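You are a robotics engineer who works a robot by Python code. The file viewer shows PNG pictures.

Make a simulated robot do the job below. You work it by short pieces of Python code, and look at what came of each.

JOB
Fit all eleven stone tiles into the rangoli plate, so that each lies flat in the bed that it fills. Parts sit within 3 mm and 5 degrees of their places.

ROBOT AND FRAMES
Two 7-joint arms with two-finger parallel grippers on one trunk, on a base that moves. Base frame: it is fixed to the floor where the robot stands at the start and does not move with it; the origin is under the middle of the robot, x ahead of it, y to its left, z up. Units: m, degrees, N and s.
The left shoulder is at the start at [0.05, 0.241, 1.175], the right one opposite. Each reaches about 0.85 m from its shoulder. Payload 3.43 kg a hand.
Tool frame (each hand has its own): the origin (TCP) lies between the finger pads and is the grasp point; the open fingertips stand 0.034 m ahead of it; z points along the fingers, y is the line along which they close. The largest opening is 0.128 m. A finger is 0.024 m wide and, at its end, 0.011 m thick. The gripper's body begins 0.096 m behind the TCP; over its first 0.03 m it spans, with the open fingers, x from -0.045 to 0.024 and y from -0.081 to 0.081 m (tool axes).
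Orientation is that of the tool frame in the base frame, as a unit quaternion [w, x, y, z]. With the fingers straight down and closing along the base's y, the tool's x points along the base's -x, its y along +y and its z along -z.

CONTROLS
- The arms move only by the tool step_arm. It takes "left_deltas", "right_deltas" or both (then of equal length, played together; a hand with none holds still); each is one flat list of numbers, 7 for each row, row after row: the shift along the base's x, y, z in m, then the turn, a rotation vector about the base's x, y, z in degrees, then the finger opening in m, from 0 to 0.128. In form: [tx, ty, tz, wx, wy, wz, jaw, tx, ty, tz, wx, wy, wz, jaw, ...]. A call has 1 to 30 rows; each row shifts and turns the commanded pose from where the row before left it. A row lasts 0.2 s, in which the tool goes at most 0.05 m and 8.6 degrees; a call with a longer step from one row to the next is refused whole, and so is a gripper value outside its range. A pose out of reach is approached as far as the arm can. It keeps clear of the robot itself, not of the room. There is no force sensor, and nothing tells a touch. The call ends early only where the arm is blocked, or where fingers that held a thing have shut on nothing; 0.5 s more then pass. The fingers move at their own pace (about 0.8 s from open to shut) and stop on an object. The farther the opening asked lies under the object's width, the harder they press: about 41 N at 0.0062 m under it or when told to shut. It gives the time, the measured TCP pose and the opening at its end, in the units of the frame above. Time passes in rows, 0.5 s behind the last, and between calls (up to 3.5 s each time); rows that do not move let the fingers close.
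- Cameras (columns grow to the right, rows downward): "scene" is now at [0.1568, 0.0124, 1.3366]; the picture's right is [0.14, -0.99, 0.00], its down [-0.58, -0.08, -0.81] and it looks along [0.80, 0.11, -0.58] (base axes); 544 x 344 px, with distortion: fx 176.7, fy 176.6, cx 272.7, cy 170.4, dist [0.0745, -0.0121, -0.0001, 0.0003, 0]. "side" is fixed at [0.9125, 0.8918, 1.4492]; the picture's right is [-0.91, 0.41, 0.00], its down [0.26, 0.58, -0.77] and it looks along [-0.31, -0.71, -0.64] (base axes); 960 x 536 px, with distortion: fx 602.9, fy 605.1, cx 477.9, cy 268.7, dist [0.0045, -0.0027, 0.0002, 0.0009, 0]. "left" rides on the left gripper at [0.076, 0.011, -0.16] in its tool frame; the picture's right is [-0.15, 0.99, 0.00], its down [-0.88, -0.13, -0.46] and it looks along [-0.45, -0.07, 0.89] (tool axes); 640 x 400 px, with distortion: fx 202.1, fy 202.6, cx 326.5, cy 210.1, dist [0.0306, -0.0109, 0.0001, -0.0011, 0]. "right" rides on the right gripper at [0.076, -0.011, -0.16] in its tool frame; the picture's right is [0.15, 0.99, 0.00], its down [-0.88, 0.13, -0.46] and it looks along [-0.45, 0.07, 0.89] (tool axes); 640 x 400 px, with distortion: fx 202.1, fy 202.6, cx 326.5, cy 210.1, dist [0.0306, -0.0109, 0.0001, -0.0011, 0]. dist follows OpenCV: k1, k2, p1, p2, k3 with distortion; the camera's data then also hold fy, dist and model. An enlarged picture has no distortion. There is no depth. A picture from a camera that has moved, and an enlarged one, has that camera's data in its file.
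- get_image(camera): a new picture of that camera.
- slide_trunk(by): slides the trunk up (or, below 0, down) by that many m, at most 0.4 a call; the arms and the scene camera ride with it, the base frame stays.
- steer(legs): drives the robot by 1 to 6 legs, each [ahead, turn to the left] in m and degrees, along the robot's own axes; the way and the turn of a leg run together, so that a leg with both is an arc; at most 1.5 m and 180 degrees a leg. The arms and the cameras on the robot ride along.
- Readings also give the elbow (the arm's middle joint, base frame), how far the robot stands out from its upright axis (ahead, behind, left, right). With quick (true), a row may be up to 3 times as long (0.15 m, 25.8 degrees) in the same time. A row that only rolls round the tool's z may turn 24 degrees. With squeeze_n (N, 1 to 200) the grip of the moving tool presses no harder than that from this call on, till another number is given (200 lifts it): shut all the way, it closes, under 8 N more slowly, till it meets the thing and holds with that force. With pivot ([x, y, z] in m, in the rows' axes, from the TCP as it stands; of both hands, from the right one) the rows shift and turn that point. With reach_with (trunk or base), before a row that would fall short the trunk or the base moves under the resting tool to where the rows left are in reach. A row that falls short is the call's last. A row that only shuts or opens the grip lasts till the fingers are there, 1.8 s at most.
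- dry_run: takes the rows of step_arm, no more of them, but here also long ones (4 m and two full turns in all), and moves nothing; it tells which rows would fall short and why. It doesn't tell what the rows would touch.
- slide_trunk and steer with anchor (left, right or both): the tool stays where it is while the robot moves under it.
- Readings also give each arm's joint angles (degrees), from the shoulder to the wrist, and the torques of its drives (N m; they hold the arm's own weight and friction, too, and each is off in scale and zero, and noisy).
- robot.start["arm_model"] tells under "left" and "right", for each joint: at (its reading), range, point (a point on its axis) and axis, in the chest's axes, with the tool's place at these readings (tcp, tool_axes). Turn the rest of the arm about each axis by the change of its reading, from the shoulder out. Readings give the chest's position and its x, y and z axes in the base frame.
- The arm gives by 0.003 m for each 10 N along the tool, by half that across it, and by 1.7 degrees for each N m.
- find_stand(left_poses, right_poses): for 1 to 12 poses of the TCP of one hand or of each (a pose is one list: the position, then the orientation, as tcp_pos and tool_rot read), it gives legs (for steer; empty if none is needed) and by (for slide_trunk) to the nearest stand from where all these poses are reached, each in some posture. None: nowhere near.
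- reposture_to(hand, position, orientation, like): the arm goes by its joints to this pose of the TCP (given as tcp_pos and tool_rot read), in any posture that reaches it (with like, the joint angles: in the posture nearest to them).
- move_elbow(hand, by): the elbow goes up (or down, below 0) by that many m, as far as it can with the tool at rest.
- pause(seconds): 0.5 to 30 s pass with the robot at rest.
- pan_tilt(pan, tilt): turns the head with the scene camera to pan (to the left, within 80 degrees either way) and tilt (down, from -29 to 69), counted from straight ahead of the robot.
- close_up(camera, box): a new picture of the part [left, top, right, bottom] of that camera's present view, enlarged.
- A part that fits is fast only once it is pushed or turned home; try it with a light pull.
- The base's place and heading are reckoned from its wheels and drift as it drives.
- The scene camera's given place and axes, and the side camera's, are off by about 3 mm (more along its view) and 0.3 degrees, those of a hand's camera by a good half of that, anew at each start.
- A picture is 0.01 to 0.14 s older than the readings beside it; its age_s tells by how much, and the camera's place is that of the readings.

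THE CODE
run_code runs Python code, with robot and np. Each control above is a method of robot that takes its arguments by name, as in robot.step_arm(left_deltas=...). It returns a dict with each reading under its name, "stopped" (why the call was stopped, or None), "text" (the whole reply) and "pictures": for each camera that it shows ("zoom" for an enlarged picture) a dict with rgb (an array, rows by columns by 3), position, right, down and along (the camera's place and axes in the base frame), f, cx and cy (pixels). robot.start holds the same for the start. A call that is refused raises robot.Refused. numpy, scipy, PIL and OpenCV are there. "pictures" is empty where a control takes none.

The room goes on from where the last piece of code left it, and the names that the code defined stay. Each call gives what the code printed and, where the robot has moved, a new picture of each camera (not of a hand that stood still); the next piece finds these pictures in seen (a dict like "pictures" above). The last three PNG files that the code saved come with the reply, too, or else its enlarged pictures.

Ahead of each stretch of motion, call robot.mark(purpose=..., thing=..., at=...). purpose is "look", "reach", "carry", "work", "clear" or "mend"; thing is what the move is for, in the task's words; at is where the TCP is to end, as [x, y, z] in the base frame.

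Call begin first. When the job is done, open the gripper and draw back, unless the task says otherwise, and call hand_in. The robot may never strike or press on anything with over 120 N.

Request:
begin()

```text
The code runs in /workdir/runs/start0.
time: 0.0
left_tcp_pos: [0.3229, 0.3003, 1.1036]
left_tool_rot: [0.0, 0.0, 1.0, 0.0]
left_opening: 0.128
left_joint angles: [-9.0, 122.6, 30.1, 123.6, -53.0, 86.6, -136.1]
left_joint torques: [5.76, 6.61, 3.81, -3.1, -0.01, 0.04, -0.04]
left_elbow: [0.0922, 0.4992, 1.3471]
right_tcp_pos: [0.3718, -0.0309, 1.0414]
right_tool_rot: [0.0, 0.001, 1.0, 0.0]
right_opening: 0.1282
right_joint angles: [94.8, 18.6, -76.2, 106.3, -81.1, 103.3, -90.6]
right_joint torques: [10.53, 0.59, 6.42, -1.08, 0.03, -0.06, -0.1]
right_elbow: [0.3495, -0.3229, 1.2064]
trunk travel left (down, up): [-0.346, 0.055]
robot x, y, heading: [0.002, 0.0008, -0.3]
stands out: [0.418, 0.28, 0.571, 0.38]
chest position: [-0.0, -0.0003, 1.1758]
chest axes: [[1.0, 0.0, 0.0], [0.0, 1.0, 0.0], [0.0, 0.0, 1.0]]
head pan, tilt: [8.1, 35.8]
at 0 s; pictures: scene, right, left, side
```

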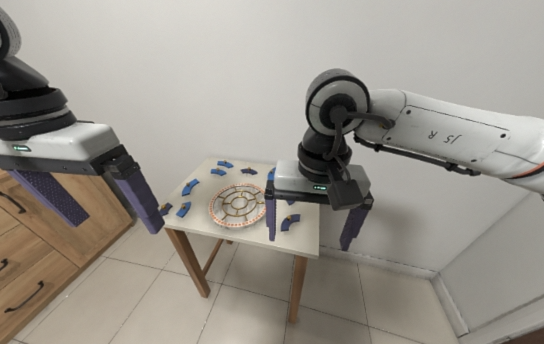

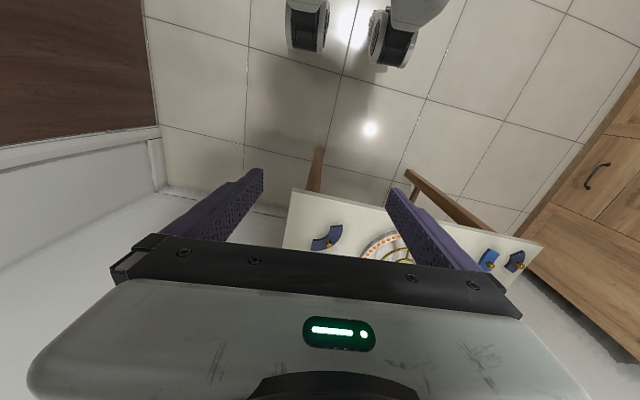

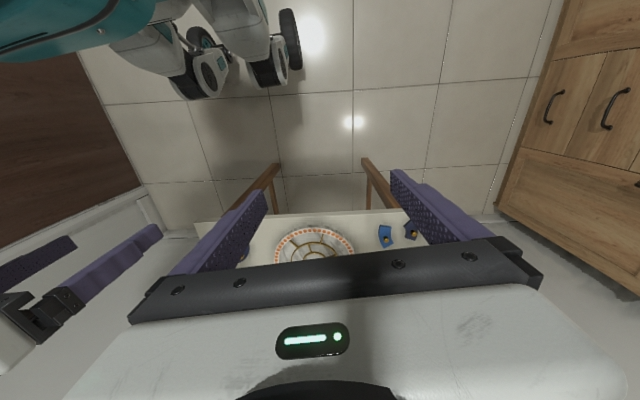

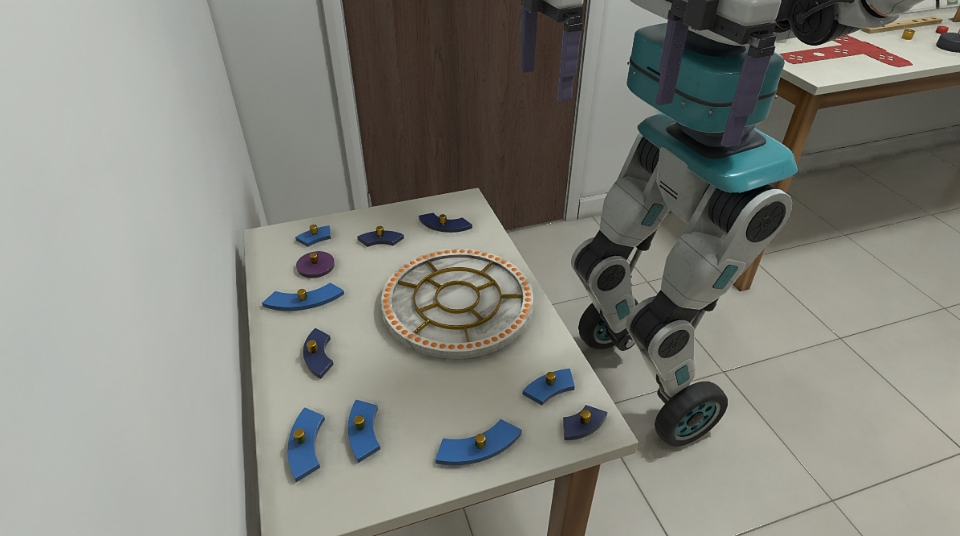

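```python
import cv2, json
from PIL import Image
print(robot.start.keys())
print(robot.start['arm_model'])
for k,v in robot.start['pictures'].items():
    print(k,{a:(b if a!='rgb' else b.shape) for a,b in v.items()})
r=robot.close_up(camera='side',box=[370,230,550,370])
z=r['pictures']['zoom']
print({a:(b if a!='rgb' else b.shape) for a,b in z.items()})
r=robot.close_up(camera='side',box=[230,170,650,500])
r=robot.close_up(camera='scene',box=[150,145,330,265])
```

```text
dict_keys(['stopped', 'text', 'time', 'left_tcp_pos', 'left_tool_rot', 'left_opening', 'left_joint angles', 'left_joint torques', 'left_elbow', 'right_tcp_pos', 'right_tool_rot', 'right_opening', 'right_joint angles', 'right_joint torques', 'right_elbow', 'trunk travel left (down, up)', 'robot x, y, heading', 'stands out', 'chest position', 'chest axes', 'head pan, tilt', 'pictures', 'arm_model'])
{'left': {'at': [-8.96, 122.62, 30.11, 123.61, -53.05, 86.6, -136.13], 'range': [[-66.0, 170.0], [-23.0, 147.0], [-147.0, 147.0], [2.0, 144.0], [-164.0, 164.0], [-115.0, 115.0], [-172.0, 172.0]], 'point': [[0.05, 0.1768, 0.0], [0.05, 0.2412, 0.0], [0.0578, 0.3195, 0.0495], [0.0944, 0.4969, 0.1707], [0.1751, 0.4415, 0.177], [0.322, 0.3004, 0.1649], [0.322, 0.3004, 0.1099]], 'axis': [[0.0, -1.0, 0.0], [0.9878, 0.0, -0.1557], [-0.0839, -0.8423, -0.5324], [0.3821, 0.4663, -0.7978], [-0.7199, 0.6915, 0.0593], [0.6927, 0.7212, -0.0002], [0.0002, 0.0001, 1.0]], 'slides': [False, False, False, False, False, False, False], 'tcp': [0.3219, 0.3004, -0.0711], 'tool_axes': [[-1.0, -0.0004, 0.0002], [-0.0004, 1.0, -0.0001], [-0.0002, -0.0001, -1.0]]}, 'right': {'at': [94.81, 18.6, -76.21, 106.35, -81.09, 103.32, -90.56], 'range': [[-66.0, 170.0], [-23.0, 147.0], [-147.0, 147.0], [2.0, 144.0], [-164.0, 164.0], [-115.0, 115.0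], [-172.0, 172.0]], 'point': [[0.05, -0.1767, 0.0], [0.05, -0.2411, 0.0], [0.1378, -0.2708, 0.0074], [0.3486, -0.3216, 0.0299], [0.3694, -0.2291, 0.055], [0.3717, -0.0306, 0.102], [0.3716, -0.0306, 0.047]], 'axis': [[0.0, -1.0, 0.0], [0.0838, 0.0, -0.9965], [0.9444, -0.3189, 0.0795], [-0.1572, -0.2259, 0.9614], [0.0112, 0.973, 0.2304], [-0.9999, 0.0114, 0.0003], [-0.0003, 0.0001, -1.0]], 'slides': [False, False, False, False, False, False, False], 'tcp': [0.3716, -0.0306, -0.134], 'tool_axes': [[-1.0, 0.0017, 0.0003], [0.0017, 1.0, 0.0001], [-0.0003, 0.0001, -1.0]]}}
scene {'position': array([0.1568, 0.0124, 1.3366]), 'right': array([ 0.1405, -0.9901,  0.    ]), 'down': array([-0.5787, -0.0821, -0.8114]), 'along': array([ 0.8034,  0.114 , -0.5845]), 'f': 176.7, 'cx': 272.7, 'cy': 170.4, 'fy': 176.6, 'dist': array([ 0.0745, -0.0121, -0.0001,  0.0003,  0.    ]), 'model': 'radial', 'age_s': 0.045, 'rgb': (344, 544, 3)}
right {'position': array([ 0.2971, -0.0421,  1.2001]), 'right': array([-0.1457,  0.9894,  0.    ]), 'down': array([0.8805, 0.1296, 0.456 ]), 'along': array([ 0.4511,  0.0665, -0.89  ]), 'f': 202.1, 'cx': 326.5, 'cy': 210.1, 'fy': 202.6, 'dist': array([ 0.0306, -0.0109,  0.0001, -0.0011,  0.    ]), 'model': 'radial', 'age_s': 0.017, 'rgb': (400, 640, 3)}
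left {'position': array([0.2465, 0.3093, 1.2634]), 'right': array([0.1453, 0.9894, 0.0013]), 'down': array([ 0.8806, -0.1299,  0.4559]), 'along': array([ 0.4511, -0.065 , -0.8901]), 'f': 202.1, 'cx': 326.5, 'cy': 210.1, 'fy': 202.6, 'dist': array([ 0.0306, -0.0109,  0.0001, -0.0011,  0.    ]), 'model': 'radial', 'age_s': 0.023, 'rgb': (400, 640, 3)}
side {'position': array([0.9125, 0.8918, 1.4492]), 'right': array([-0.9138,  0.4061,  0.    ]), 'down': array([ 0.2583,  0.5812, -0.7717]), 'along': array([-0.3134, -0.7051, -0.636 ]), 'f': 602.9, 'cx': 477.9, 'cy': 268.7, 'fy': 605.1, 'dist': array([ 0.0045, -0.0027,  0.0002,  0.0009,  0.    ]), 'model': 'radial', 'age_s': 0.116, 'rgb': (536, 960, 3)}
{'position': array([0.9125, 0.8918, 1.4492]), 'right': array([-0.9138,  0.4061,  0.    ]), 'down': array([ 0.2583,  0.5812, -0.7717]), 'along': array([-0.3134, -0.7051, -0.636 ]), 'f': 2323.6, 'cx': 548.9, 'cy': 148.5, 'age_s': 0.116, 'rgb': (538, 960, 3)}
at 0 s; pictures: 002_zoom.png, 003_zoom.png, 004_zoom.png
```

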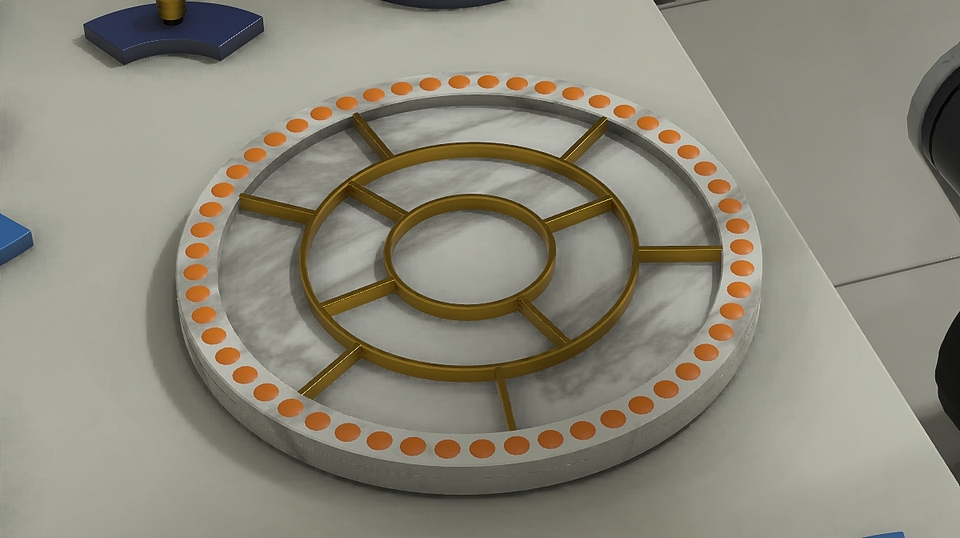

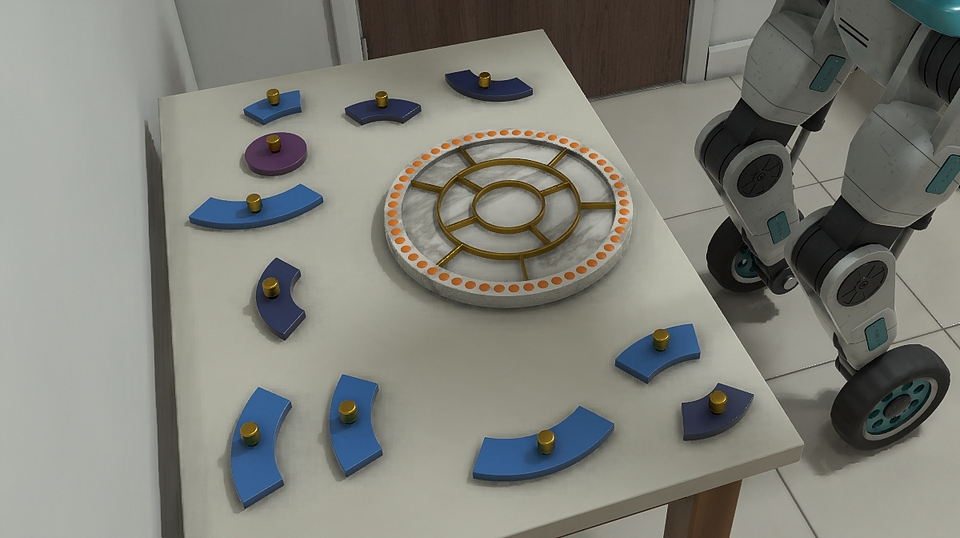

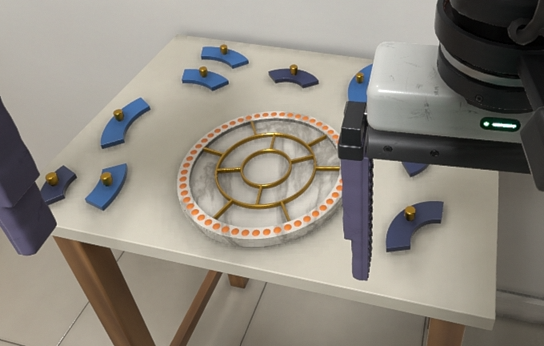

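```python
import os,pickle
def ray(p,u,v):
    if 'dist' in p and p['dist'] is not None:
        K=np.array([[p['f'],0,p['cx']],[0,p.get('fy',p['f']),p['cy']],[0,0,1.]])
        xy=cv2.undistortPointsIter(np.array([[[u,v]]],float),K,np.array(p['dist']),None,None,(3,50,1e-9))[0,0]
    else:
        xy=[(u-p['cx'])/p['f'],(v-p['cy'])/p.get('fy',p['f'])]
    d=xy[0]*np.array(p['right'])+xy[1]*np.array(p['down'])+np.array(p['along'])
    return np.array(p['position']),d/np.linalg.norm(d)
def proj(p,X):
    X=np.atleast_2d(X)-np.array(p['position'])
    x=X@np.array(p['right']);y=X@np.array(p['down']);z=X@np.array(p['along'])
    x=x/z;y=y/z
    if 'dist' in p and p['dist'] is not None:
        k1,k2,p1,p2,k3=p['dist'];r2=x*x+y*y
        s=1+k1*r2+k2*r2**2+k3*r2**3
        x,y=x*s+2*p1*x*y+p2*(r2+2*x*x),y*s+p1*(r2+2*y*y)+2*p2*x*y
    return np.stack([p['f']*x+p['cx'],p.get('fy',p['f'])*y+p['cy']],-1)
def onz(p,u,v,z):
    o,d=ray(p,u,v);return o+d*(z-o[2])/d[2]
def tri(obs):
    A=np.zeros((3,3));b=np.zeros(3);R=[]
    for p,u,v in obs:
        o,d=ray(p,u,v);M=np.eye(3)-np.outer(d,d);A+=M;b+=M@o;R.append((o,M))
    X=np.linalg.solve(A,b)
    return X,[float(np.linalg.norm(M@(X-o))) for o,M in R]
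def save(n,im): Image.fromarray(np.ascontiguousarray(im)).save(n)
def zoom(cam,cu,cv,w):
    W,H={'side':(960,536),'scene':(544,344),'left':(640,400),'right':(640,400)}[cam]
    h=w*H/W
    return robot.close_up(camera=cam,box=[cu-w/2,cv-h/2,cu+w/2,cv+h/2])['pictures']['zoom']
S0=robot.start['pictures']
Zs={}
Zs['plate']=zoom('side',457,303,200)
Zc={}
Zc['plate']=zoom('scene',238,207,90)
Zc['l']=zoom('scene',185,205,90)
save('a.png',cv2.resize(Zc['plate']['rgb'],None,fx=2,fy=2,interpolation=cv2.INTER_CUBIC))
save('b.png',cv2.resize(Zc['l']['rgb'],None,fx=2,fy=2,interpolation=cv2.INTER_CUBIC))
Zs['l']=zoom('side',570,415,160)
save('c.png',Zs['l']['rgb'])
```

```text
at 0 s; pictures: a.png, b.png, c.png
```

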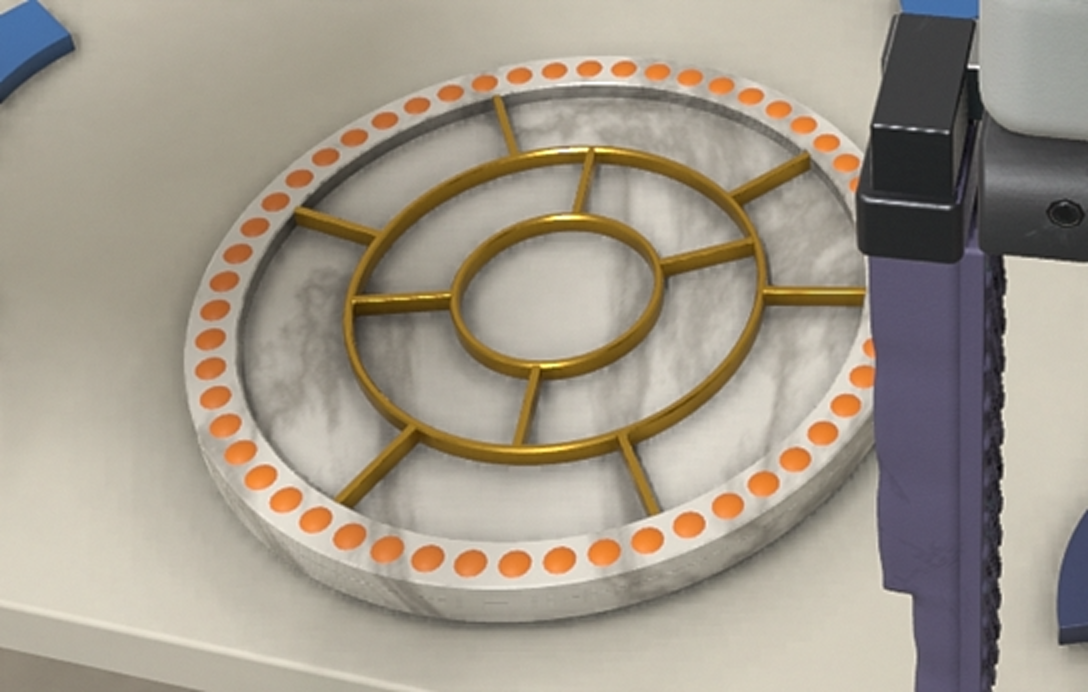

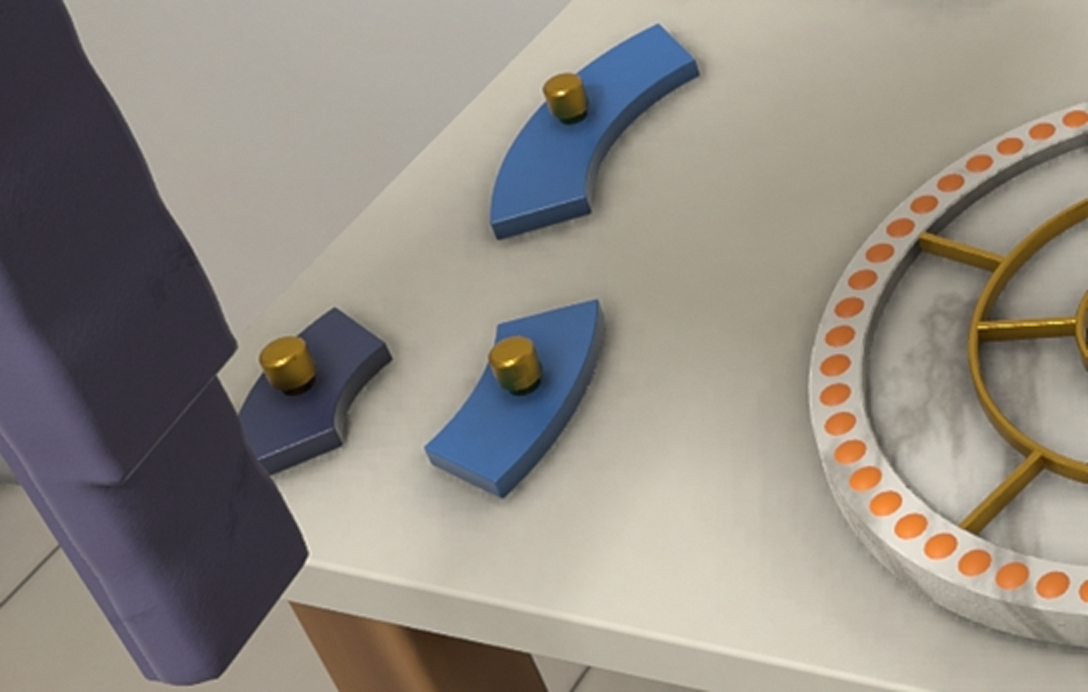

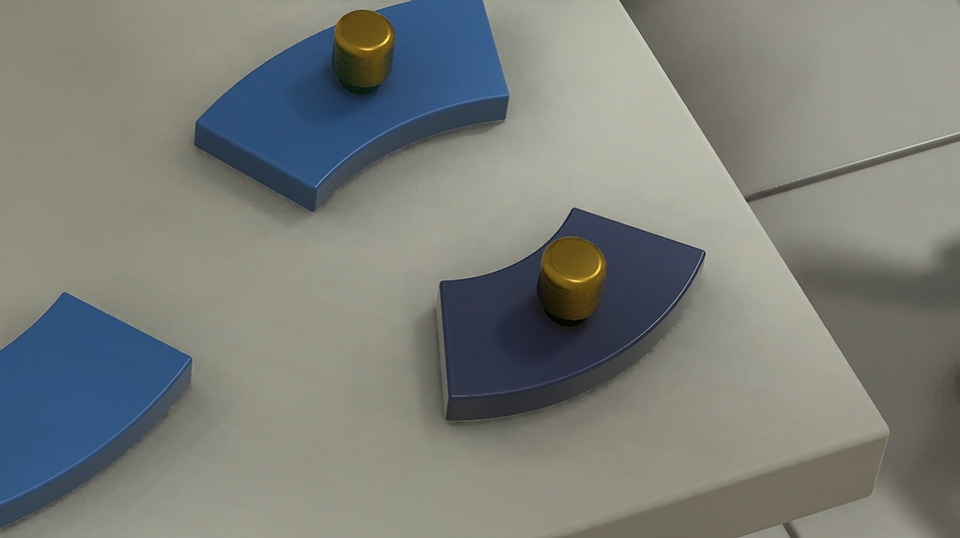

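```python
a=Zs['l'];b=Zc['l']
def h(u,v): return (u+0.5)/2-0.5,(v+0.5)/2-0.5
pairs={
'tile top c1':((196,123),(598,300)),
'tile top c2':((316,188),(498,325)),
'tile top c3':((509,96),(425,449)),
'tile bot c3':((506,120),(430,463)),
'dark top':((441,282),(386,343)),
'dark top2':((448,398),(335,308)),
'dark top3':((574,208),(337,428)),
'long top1':((65,292),(587,197)),
'long top2':((192,357),(492,223)),
'long bot2':((191,381),(497,239)),
'knob1':((363,31),(512,350)),
'knob2':((574,259),(283,351)),
'table corner':((889,430),(0,0)),
}
for k,(p,q) in pairs.items():
    if q==(0,0): continue
    X,e=tri([(a,*p),(b,*h(*q))]);print(k,X.round(4),np.round(e,4))
save('a.png',Zs['plate']['rgb'])
```

```text
tile top c1 [0.6387 0.4283 0.7914] [0.0004 0.0004]
tile top c2 [0.6225 0.4561 0.7917] [0.0005 0.0005]
tile top c3 [0.5687 0.4503 0.791 ] [0.0003 0.0003]
tile bot c3 [0.5691 0.4512 0.7836] [0.0004 0.0004]
dark top [0.6096 0.4896 0.7914] [0.0004 0.0004]
dark top2 [0.6229 0.5165 0.7911] [0.001 0.001]
dark top3 [0.5724 0.4838 0.7912] [0. 0.]
long top1 [0.6867 0.4586 0.7918] [0.0003 0.0003]
long top2 [0.6689 0.4853 0.7921] [0.0005 0.0005]
long bot2 [0.6689 0.4859 0.7841] [0.0006 0.0006]
knob1 [0.5985 0.432  0.8083] [0.0004 0.0004]
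knob2 [0.5879 0.5063 0.808 ] [0.0006 0.0006]
at 0 s; pictures: a.png
```

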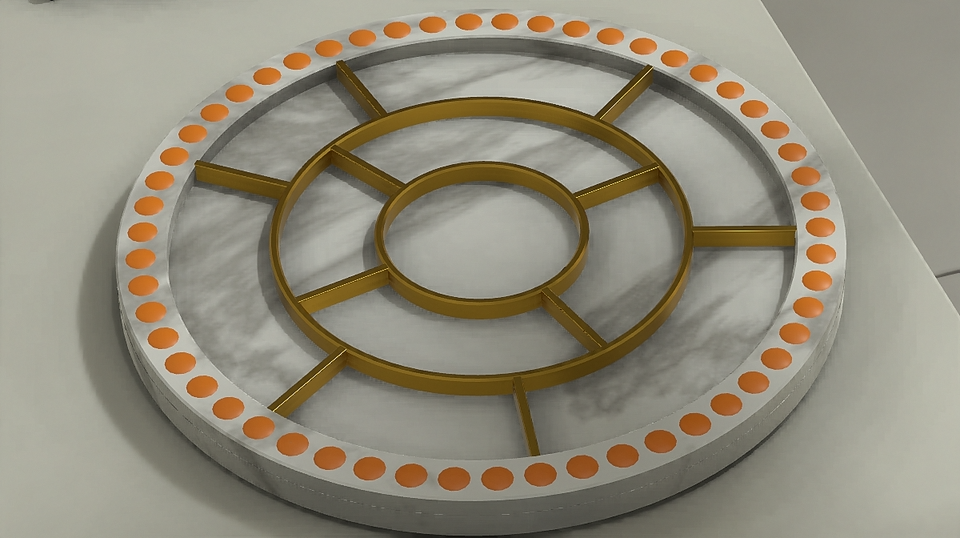

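```python
a=Zs['plate'];b=Zc['plate']
pairs={
's1':((795,228),(338,499)),
's1i':((692,228),(412,425)),
's2':((534,455),(298,208)),
's3':((273,409),(497,96)),
's4':((198,163),(806,153)),
's5i':((385,115),(765,290)),
's6':((651,68),(657,513)),
's6i':((598,116),(623,435)),
}
for k,(p,q) in pairs.items():
    X,e=tri([(a,*p),(b,*h(*q))]);print(k,X.round(4),np.round(e,4))
def dots(p,mn=20):
    hsv=cv2.cvtColor(p['rgb'],cv2.COLOR_RGB2HSV)
    im=p['rgb'].astype(float)
    m=((hsv[...,0]<15)&(hsv[...,0]>3)&(hsv[...,1]>100)&(hsv[...,2]>130)).astype(np.uint8)
    n,l,st,c=cv2.connectedComponentsWithStats(m)
    return np.array([c[i] for i in range(1,n) if st[i,4]>mn])
from scipy.optimize import least_squares
def circ(P):
    f=lambda q:np.hypot(P[:,0]-q[0],P[:,1]-q[1])-q[2]
    s=least_squares(f,[P[:,0].mean(),P[:,1].mean(),0.1],loss='soft_l1',f_scale=0.0003);return s.x,np.std(s.fun)
for p in (a,b):
    D=dots(p);print(len(D))
    for z in (0.798,0.800,0.802,0.804):
        P=np.array([onz(p,*d,z) for d in D]);print(z,circ(P))
def ortho(p,c,half,z,res):
    n=int(2*half/res)
    g=(np.arange(n)-(n-1)/2)*res
    # image up = +x, image left = +y
    X=c[0]-g[:,None]+0*g[None,:];Y=c[1]-g[None,:]+0*g[:,None]
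    uv=proj(p,np.stack([X.ravel(),Y.ravel(),np.full(X.size,z)],-1)).astype(np.float32)
    return cv2.remap(p['rgb'],uv[:,0].reshape(n,n),uv[:,1].reshape(n,n),cv2.INTER_CUBIC)
Zs['all']=robot.close_up(camera='side',box=[230,170,650,500])['pictures']['zoom']
save('a.png',ortho(Zs['all'],(0.75,0.22),0.38,0.7915,0.0008))
```

```text
s1 [0.5548 0.2621 0.8021] [0.0007 0.0007]
s1i [0.5861 0.2492 0.8025] [0. 0.]
s2 [0.6753 0.3231 0.8022] [0.0001 0.0001]
s3 [0.7422 0.2722 0.8028] [0.0003 0.0003]
s4 [0.7269 0.1508 0.8033] [0.0004 0.0004]
s5i [0.6588 0.1514 0.8023] [0.0006 0.0006]
s6 [0.5629 0.1645 0.8021] [0.0012 0.0012]
s6i [0.591  0.1823 0.8024] [0.0006 0.0006]
54
0.798 (array([0.64881388, 0.21647226, 0.1140653 ]), np.float64(5.895188811264094e-05))
0.8 (array([0.64962373, 0.21854637, 0.11371498]), np.float64(5.877079517085066e-05))
0.802 (array([0.65043358, 0.22062047, 0.11336466]), np.float64(5.8589700491547476e-05))
0.804 (array([0.65124343, 0.22269458, 0.11301434]), np.float64(5.840860744609446e-05))
49
0.798 (array([0.65570605, 0.22337117, 0.11448537]), np.float64(0.0005694065729646573))
0.8 (array([0.65385343, 0.22258795, 0.11406017]), np.float64(0.0005672575713942353))
0.802 (array([0.65200081, 0.22180473, 0.11363496]), np.float64(0.0005651087005465328))
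0.804 (array([0.6501482 , 0.22102151, 0.11320976]), np.float64(0.0005629598655113217))
at 0 s; pictures: a.png
```

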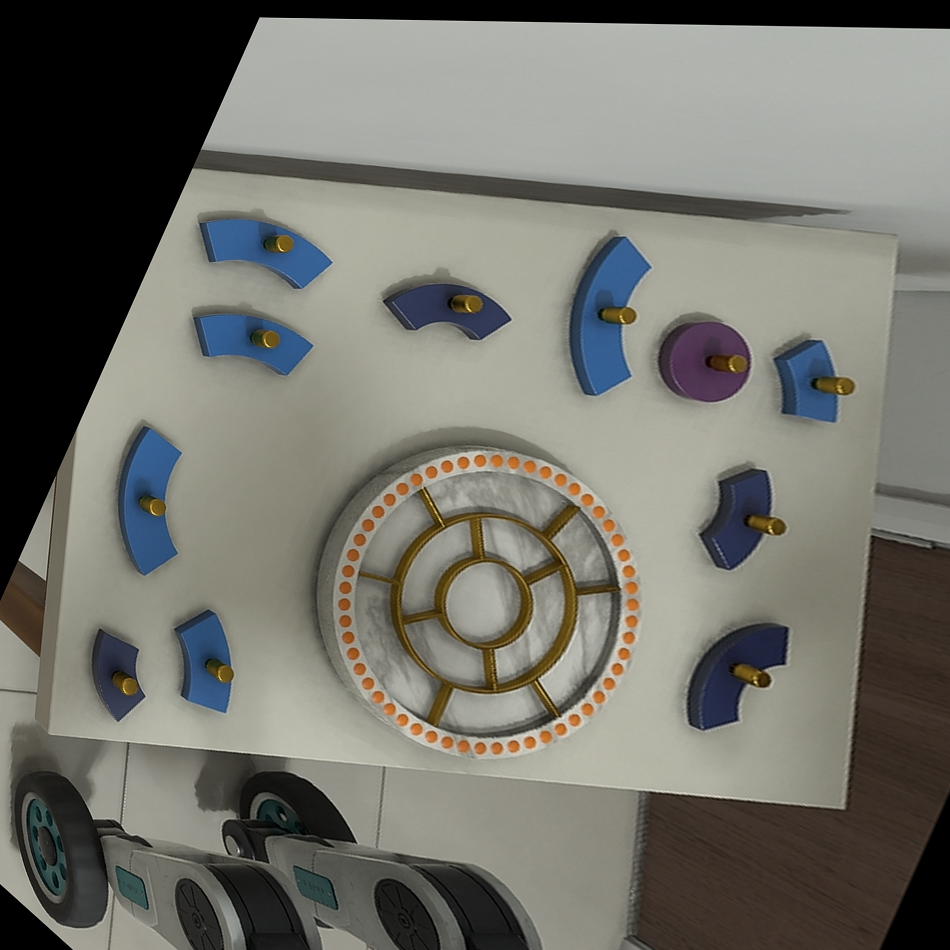

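```python
def o2w(u,v,c=(0.75,0.22),n=950,res=0.0008): return np.array([c[0]-(v-(n-1)/2)*res,c[1]-(u-(n-1)/2)*res])
T0={'A':(268,245),'B':(255,338),'C':(450,303),'D':(600,314),'E':(707,362),'F':(811,381),'G':(745,520),'H':(728,667),'I':(145,502),'J':(209,665),'K':(116,677)}
T0={k:o2w(*v) for k,v in T0.items()}
ZT=0.7915
ims=[]
for k,c in T0.items():
    uv=proj(S0['side'],[*c,ZT])[0]
    Zs[k]=zoom('side',uv[0],uv[1],160)
    im=ortho(Zs[k],c,0.08,ZT,0.0004).copy();cv2.putText(im,k,(10,30),0,1,(255,0,0),2);ims.append(im)
ims.append(ims[0]*0)
save('a.png',np.vstack([np.hstack(ims[i*4:i*4+4]) for i in range(3)]))
PC=np.array([0.6506,0.2211]);ZP=0.8025
save('b.png',ortho(Zs['plate'],PC,0.125,ZP,0.00025))
save('c.png',ortho(Zc['plate'],PC,0.125,ZP,0.00025))
```

```text
at 0 s; pictures: a.png, b.png, c.png
```

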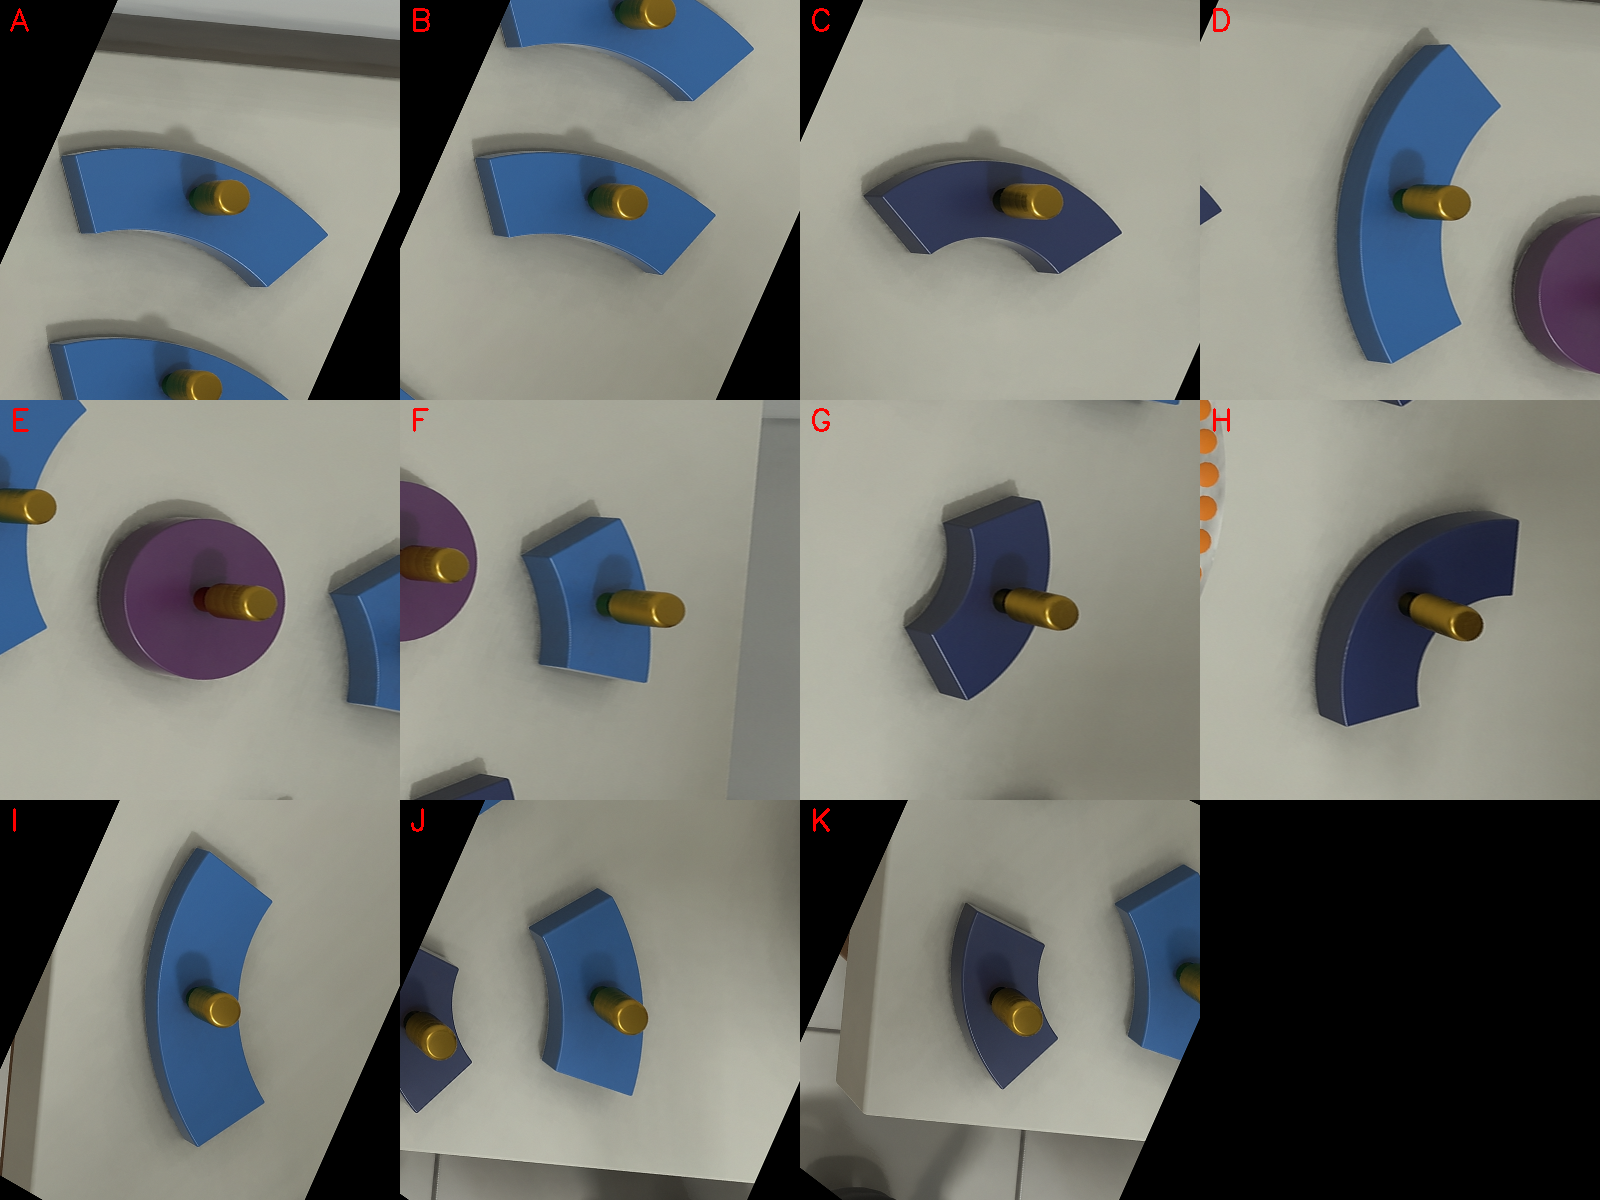

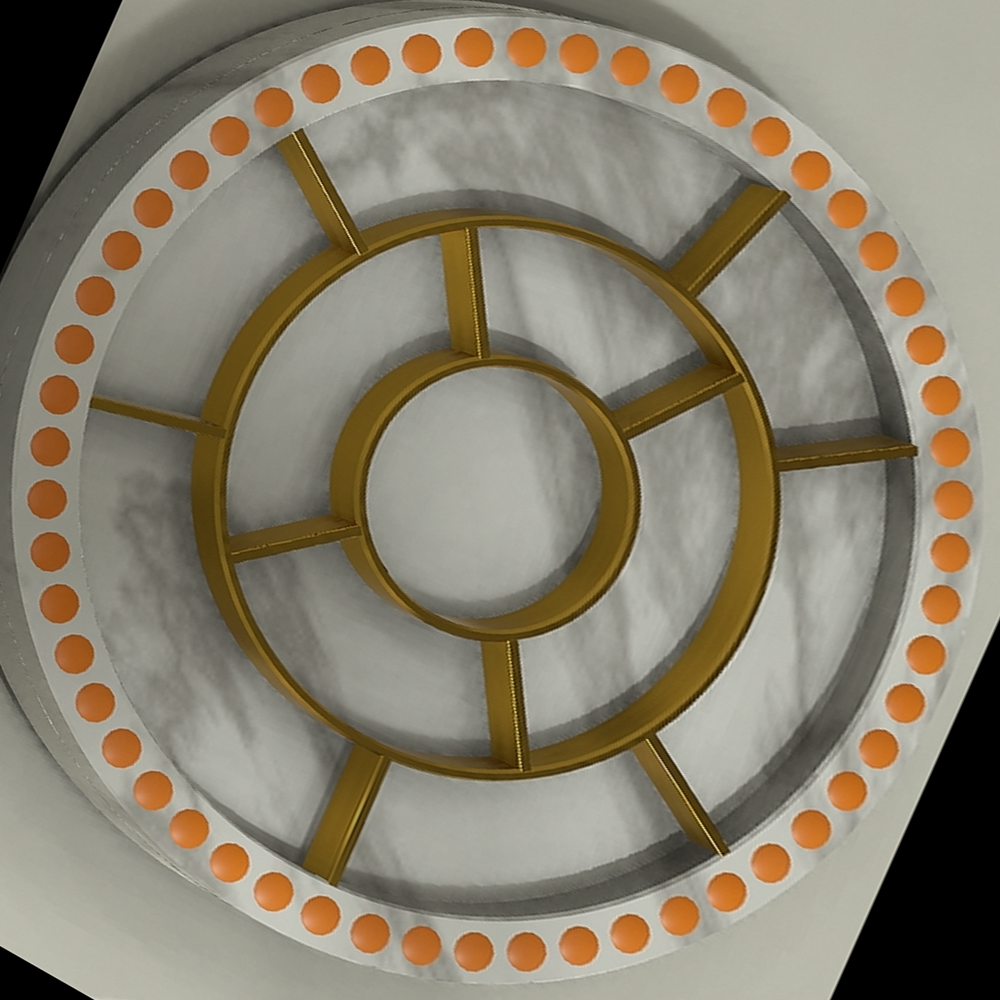

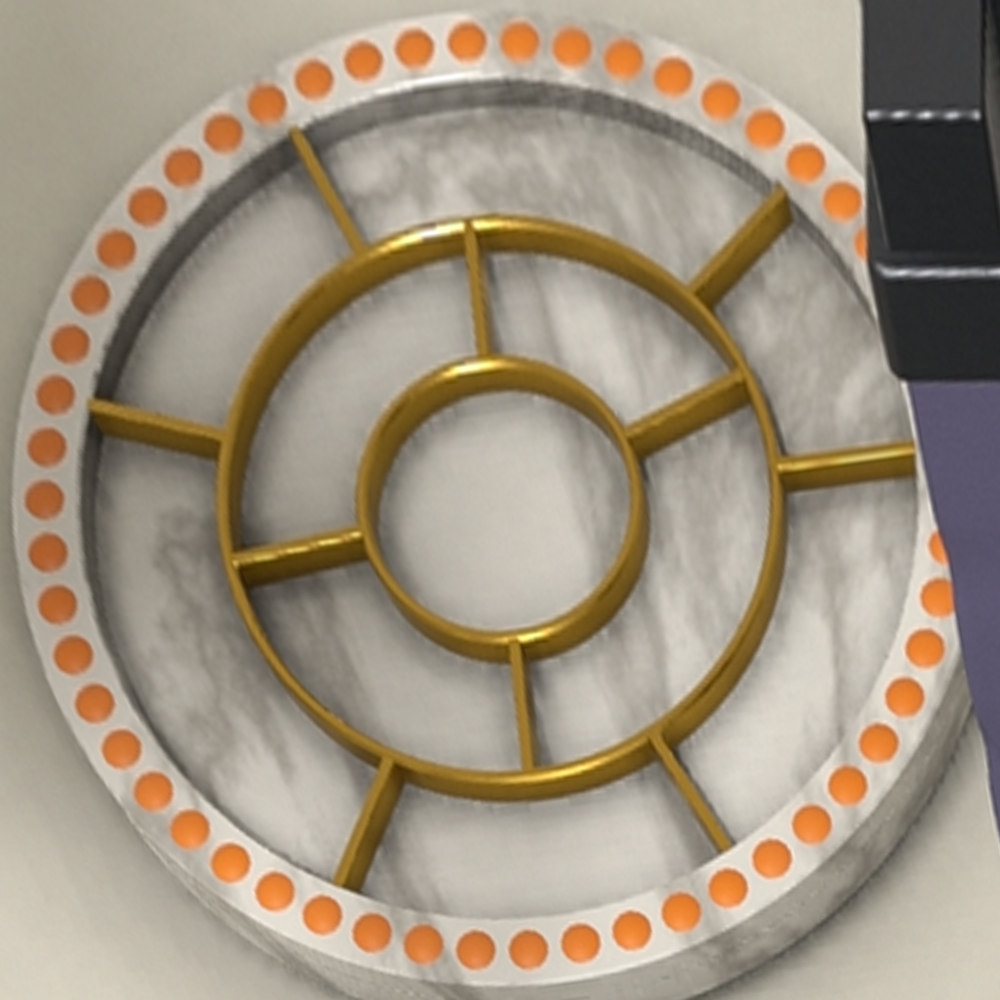

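```python
from scipy.ndimage import map_coordinates, gaussian_filter
cor={'A':[(76,155),(96,233),(268,287),(328,235)],
'B':[(489,158),(508,237),(662,275),(716,215)],
'C':[(882,196),(931,254),(1060,274),(1122,233)],
'D':[(1450,44),(1501,106),(1461,324),(1391,363)],
'F':[(620,519),(551,558),(568,668),(647,682)],
'G':[(1040,501),(971,528),(932,634),(968,699)],
'H':[(1519,520),(1512,595),(1419,706),(1347,726)],
'I':[(209,851),(272,901),(264,1102),(198,1146)],
'J':[(612,897),(542,936),(557,1071),(632,1096)],
'K':[(978,912),(1045,944),(1058,1038),(1003,1089)]}
def R2(a): return np.array([[np.cos(a),-np.sin(a)],[np.sin(a),np.cos(a)]])
def outline(ri,ro,ha,d,step=0.002,trim=0.0015):
    # local: ring centre at origin, axis +x. returns points and outward normals
    P=[];N=[]
    if ri==0:
        t=np.arange(0,2*np.pi,step/ro);n=np.stack([np.cos(t),np.sin(t)],-1);return n*ro,n
    for r,s,n in((ro,1,40),(ri,-1,25)):
        a=ha-np.arcsin(d/r)-trim/r
        t=np.linspace(-a,a,n);e=np.stack([np.cos(t),np.sin(t)],-1);P.append(e*r);N.append(e*s)
    for s in(1,-1):
        e=np.array([np.cos(ha),s*np.sin(ha)]);n=np.array([-np.sin(ha),s*np.cos(ha)])
        t=np.linspace(ri+trim,ro-trim,16);P.append(t[:,None]*e-d*n);N.append(np.tile(n,(16,1)))
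    return np.vstack(P),np.vstack(N)
def corners(ri,ro,ha,d):
    return np.array([[r*np.cos(ha-np.arcsin(d/r)),s*r*np.sin(ha-np.arcsin(d/r))] for r,s in((ro,1),(ri,1),(ri,-1),(ro,-1))])
def edges(p,X,Nrm,w,img=None):
    # strongest colour step along the normal, within +-w m ; returns pixel positions, image normals, strengths
    if img is None: img=gaussian_filter(p['rgb'].astype(float),(0.8,0.8,0))
    s=np.linspace(-w,w,41)
    Q=X[:,None,:]+s[None,:,None]*Nrm[:,None,:]
    uv=proj(p,Q.reshape(-1,3))
    V=np.stack([map_coordinates(img[...,c],[uv[:,1],uv[:,0]],order=1,mode='nearest') for c in range(img.shape[2])],-1).reshape(len(X),41,-1)
    g=np.linalg.norm(np.gradient(V,axis=1),axis=2)
    i=g[:,1:-1].argmax(1)+1;ar=np.arange(len(X))
    den=g[ar,i-1]-2*g[ar,i]+g[ar,i+1];den[np.abs(den)<1e-9]=-1e-9
    off=s[i]+np.clip(0.5*(g[ar,i-1]-g[ar,i+1])/den,-1,1)*(s[1]-s[0])
    return off,g[ar,i]
TF={}
for k,cs in cor.items():
    W=np.array([o2w(u%400,v%400,T0[k],400,0.0004) for u,v in cs])
    outer=k in 'ABDFIJ'
    ri,ro=(0.071,0.103) if outer else (0.0365,0.0665)
    ax=(W[0]+W[3]-W[1]-W[2]);ch=W[0]-W[3];n=np.array([ch[1],-ch[0]]);n/=np.linalg.norm(n)
    if n@ax<0: n=-n;W=W[::-1]
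    th=np.arctan2(n[1],n[0]);ha=np.arcsin(np.linalg.norm(ch)/2/ro)
    c=(W[0]+W[3])/2-n*ro*np.cos(ha)
    s=least_squares(lambda q:(corners(ri,ro,q[3],q[4])@R2(q[2]).T+q[:2]-W).ravel(),[*c,th,ha,0.001])
    q=np.r_[s.x,ri,ro]
    for it,w in enumerate((0.0012,0.0008,0.0008)):
        P,N=outline(q[5],q[6],q[3],q[4]);P=P@R2(q[2]).T+q[:2];N=N@R2(q[2]).T
        off,g=edges(Zs[k],np.c_[P,np.full(len(P),ZT)],np.c_[N,0*N[:,0]],w)
        M=P+off[:,None]*N
        def f(q):
            P,_=outline(q[5],q[6],q[3],q[4]);return ((P@R2(q[2]).T+q[:2]-M)*N).sum(1)
        s=least_squares(f,q,loss='soft_l1',f_scale=0.0001,x_scale=[1,1,10,10,1,1,1]);q=s.x
    TF[k]=q
    print(k,'c',q[:2].round(4),'th %.1f span %.2f d %.2f ri %.2f ro %.2f  res %.2f'%(np.degrees(q[2]),2*np.degrees(q[3]),q[4]*1e3,q[5]*1e3,q[6]*1e3,np.median(abs(s.fun))*1e3))
def ang(u,v): 
    w=o2w(u,v,PC,1000,0.00025)-PC;return np.degrees(np.arctan2(w[1],w[0]))%360
so=sorted(ang(*p) for p in[(298,131),(93,401),(334,882),(726,851),(915,451),(786,194)]);si=sorted(ang(*p) for p in[(473,230),(233,557),(525,768),(742,378)])
print(np.round(so,1),np.diff(np.r_[so,so[0]+360]).round(1));print(np.round(si,1),np.diff(np.r_[si,si[0]+360]).round(1))
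```

```text
A c [0.8482 0.4121] th -17.6 span 64.03 d 3.57 ri 73.74 ro 106.20  res 0.04
B c [0.7728 0.4173] th -14.0 span 55.94 d 2.96 ri 72.90 ro 105.41  res 0.04
C c [0.8352 0.2459] th -8.7 span 97.16 d 2.76 ri 37.18 ro 67.60  res 0.05
D c [0.8622 0.0319] th 79.6 span 79.95 d 2.00 ri 71.26 ro 103.69  res 0.06
F c [0.809  0.0328] th -80.8 span 40.46 d 2.02 ri 69.59 ro 102.27  res 0.06
G c [0.7311 0.0506] th -109.8 span 82.80 d 2.63 ri 36.53 ro 67.08  res 0.08
H c [ 0.5605 -0.0277] th 50.4 span 111.26 d 3.50 ri 37.82 ro 67.71  res 0.13
I c [0.7249 0.3964] th 87.8 span 71.86 d 2.37 ri 71.95 ro 104.12  res 0.02
J c [0.5897 0.5184] th -84.3 span 47.92 d 1.91 ri 71.21 ro 103.38  res 0.02
K c [0.5958 0.4539] th 98.0 span 69.22 d 2.79 ri 37.61 ro 67.75  res 0.03
[ 28.7  76.4 156.6 212.8 276.7 316.8] [47.7 80.2 56.2 63.9 40.2 71.8]
[  5.6 102.2 185.4 296.6] [ 96.6  83.2 111.2  69. ]
at 0 s; pictures: none, as the robot has not moved
```

```python
SP={'A':64,'B':56,'D':80,'F':40,'I':72,'J':48,'C':97,'G':83,'H':111,'K':69,'E':360}
def shape(k):
    if k=='E': return (0,0.0322,np.pi,0)
    return ((0.0712,0.1034) if k in 'ABDFIJ' else (0.0366,0.0668))+(np.radians(SP[k]/2),0.002)
def rk(k): s=shape(k);return 0 if k=='E' else (s[0]+s[1])/2
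def tile_outline(k):
    P,N=outline(*shape(k));return P-[rk(k),0],N
def fit_tile(p,k,q,z,ws=(0.0012,0.0007,0.0007),keep=None):
    q=np.array(q,float);P0,N0=tile_outline(k)
    img=gaussian_filter(p['rgb'].astype(float),(0.8,0.8,0))
    for w in ws:
        P=P0@R2(q[2]).T+q[:2];N=N0@R2(q[2]).T
        off,g=edges(p,np.c_[P,np.full(len(P),z)],np.c_[N,0*N[:,0]],w,img)
        M=P+off[:,None]*N;q0=q.copy()
        s=least_squares(lambda q:np.r_[((P0@R2(q[2]).T+q[:2]-M)*N).sum(1),(q[2]-q0[2])*(1 if k=='E' else 1e-5)],q,loss='cauchy',f_scale=0.00015,x_scale=[1,1,20]);q=s.x
    return q,np.median(abs(s.fun))
TP={};ims=[]
for k in T0:
    q=[*o2w(205,199,T0['E'],400,0.0004),0] if k=='E' else [*(TF[k][:2]+R2(TF[k][2])@[(TF[k][5]+TF[k][6])/2,0]),TF[k][2]]
    TP[k],e=fit_tile(Zs[k],k,q,ZT);print(k,TP[k][:2].round(4),np.degrees(TP[k][2]).round(2),round(e*1e3,3))
    im=ortho(Zs[k],TP[k][:2],0.015,0.808,0.0001).copy();cv2.circle(im,(150,150),70,(255,0,0),1);cv2.putText(im,k,(10,30),0,1,(255,0,0),2);ims.append(im)
ims.append(ims[0]*0)
save('a.png',np.vstack([np.hstack(ims[i*4:i*4+4]) for i in range(3)]))
# polar view of plate
t=np.radians(np.arange(0,360,0.25));rr=np.arange(0.028,0.110,0.0001)
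X=np.stack([PC[0]+rr[:,None]*np.cos(t),PC[1]+rr[:,None]*np.sin(t),np.full((len(rr),len(t)),ZP)],-1)
uv=proj(Zs['plate'],X.reshape(-1,3)).astype(np.float32).reshape(len(rr),len(t),2)
save('b.png',cv2.remap(Zs['plate']['rgb'],uv[...,0],uv[...,1],cv2.INTER_CUBIC))
uv=proj(Zs['H'],[*TP['H'][:2],0.8])[0].astype(int);uv2=proj(Zs['F'],[*TP['F'][:2],0.8])[0].astype(int)
save('c.png',cv2.resize(np.hstack([Zs['H']['rgb'][uv[1]-50:uv[1]+50,uv[0]-50:uv[0]+50],Zs['F']['rgb'][uv2[1]-50:uv2[1]+50,uv2[0]-50:uv2[0]+50]]),None,fx=6,fy=6,interpolation=cv2.INTER_CUBIC))
```

```text
A [0.9341 0.3848] -17.49 0.059
B [0.8595 0.3956] -13.95 0.06
C [0.8871 0.2378] -8.58 0.078
D [0.878 0.118] 79.6 0.11
E [0.8402 0.0322] 0.0 0.096
F [ 0.8227 -0.0522] -80.84 0.123
G [0.7131 0.0018] -110.31 0.16
H [0.5946 0.0132] 50.57 0.213
I [0.7283 0.4844] 87.75 0.041
J [0.5983 0.4315] -84.34 0.029
K [0.5885 0.5061] 98.03 0.054
at 0 s; pictures: a.png, b.png, c.png
```

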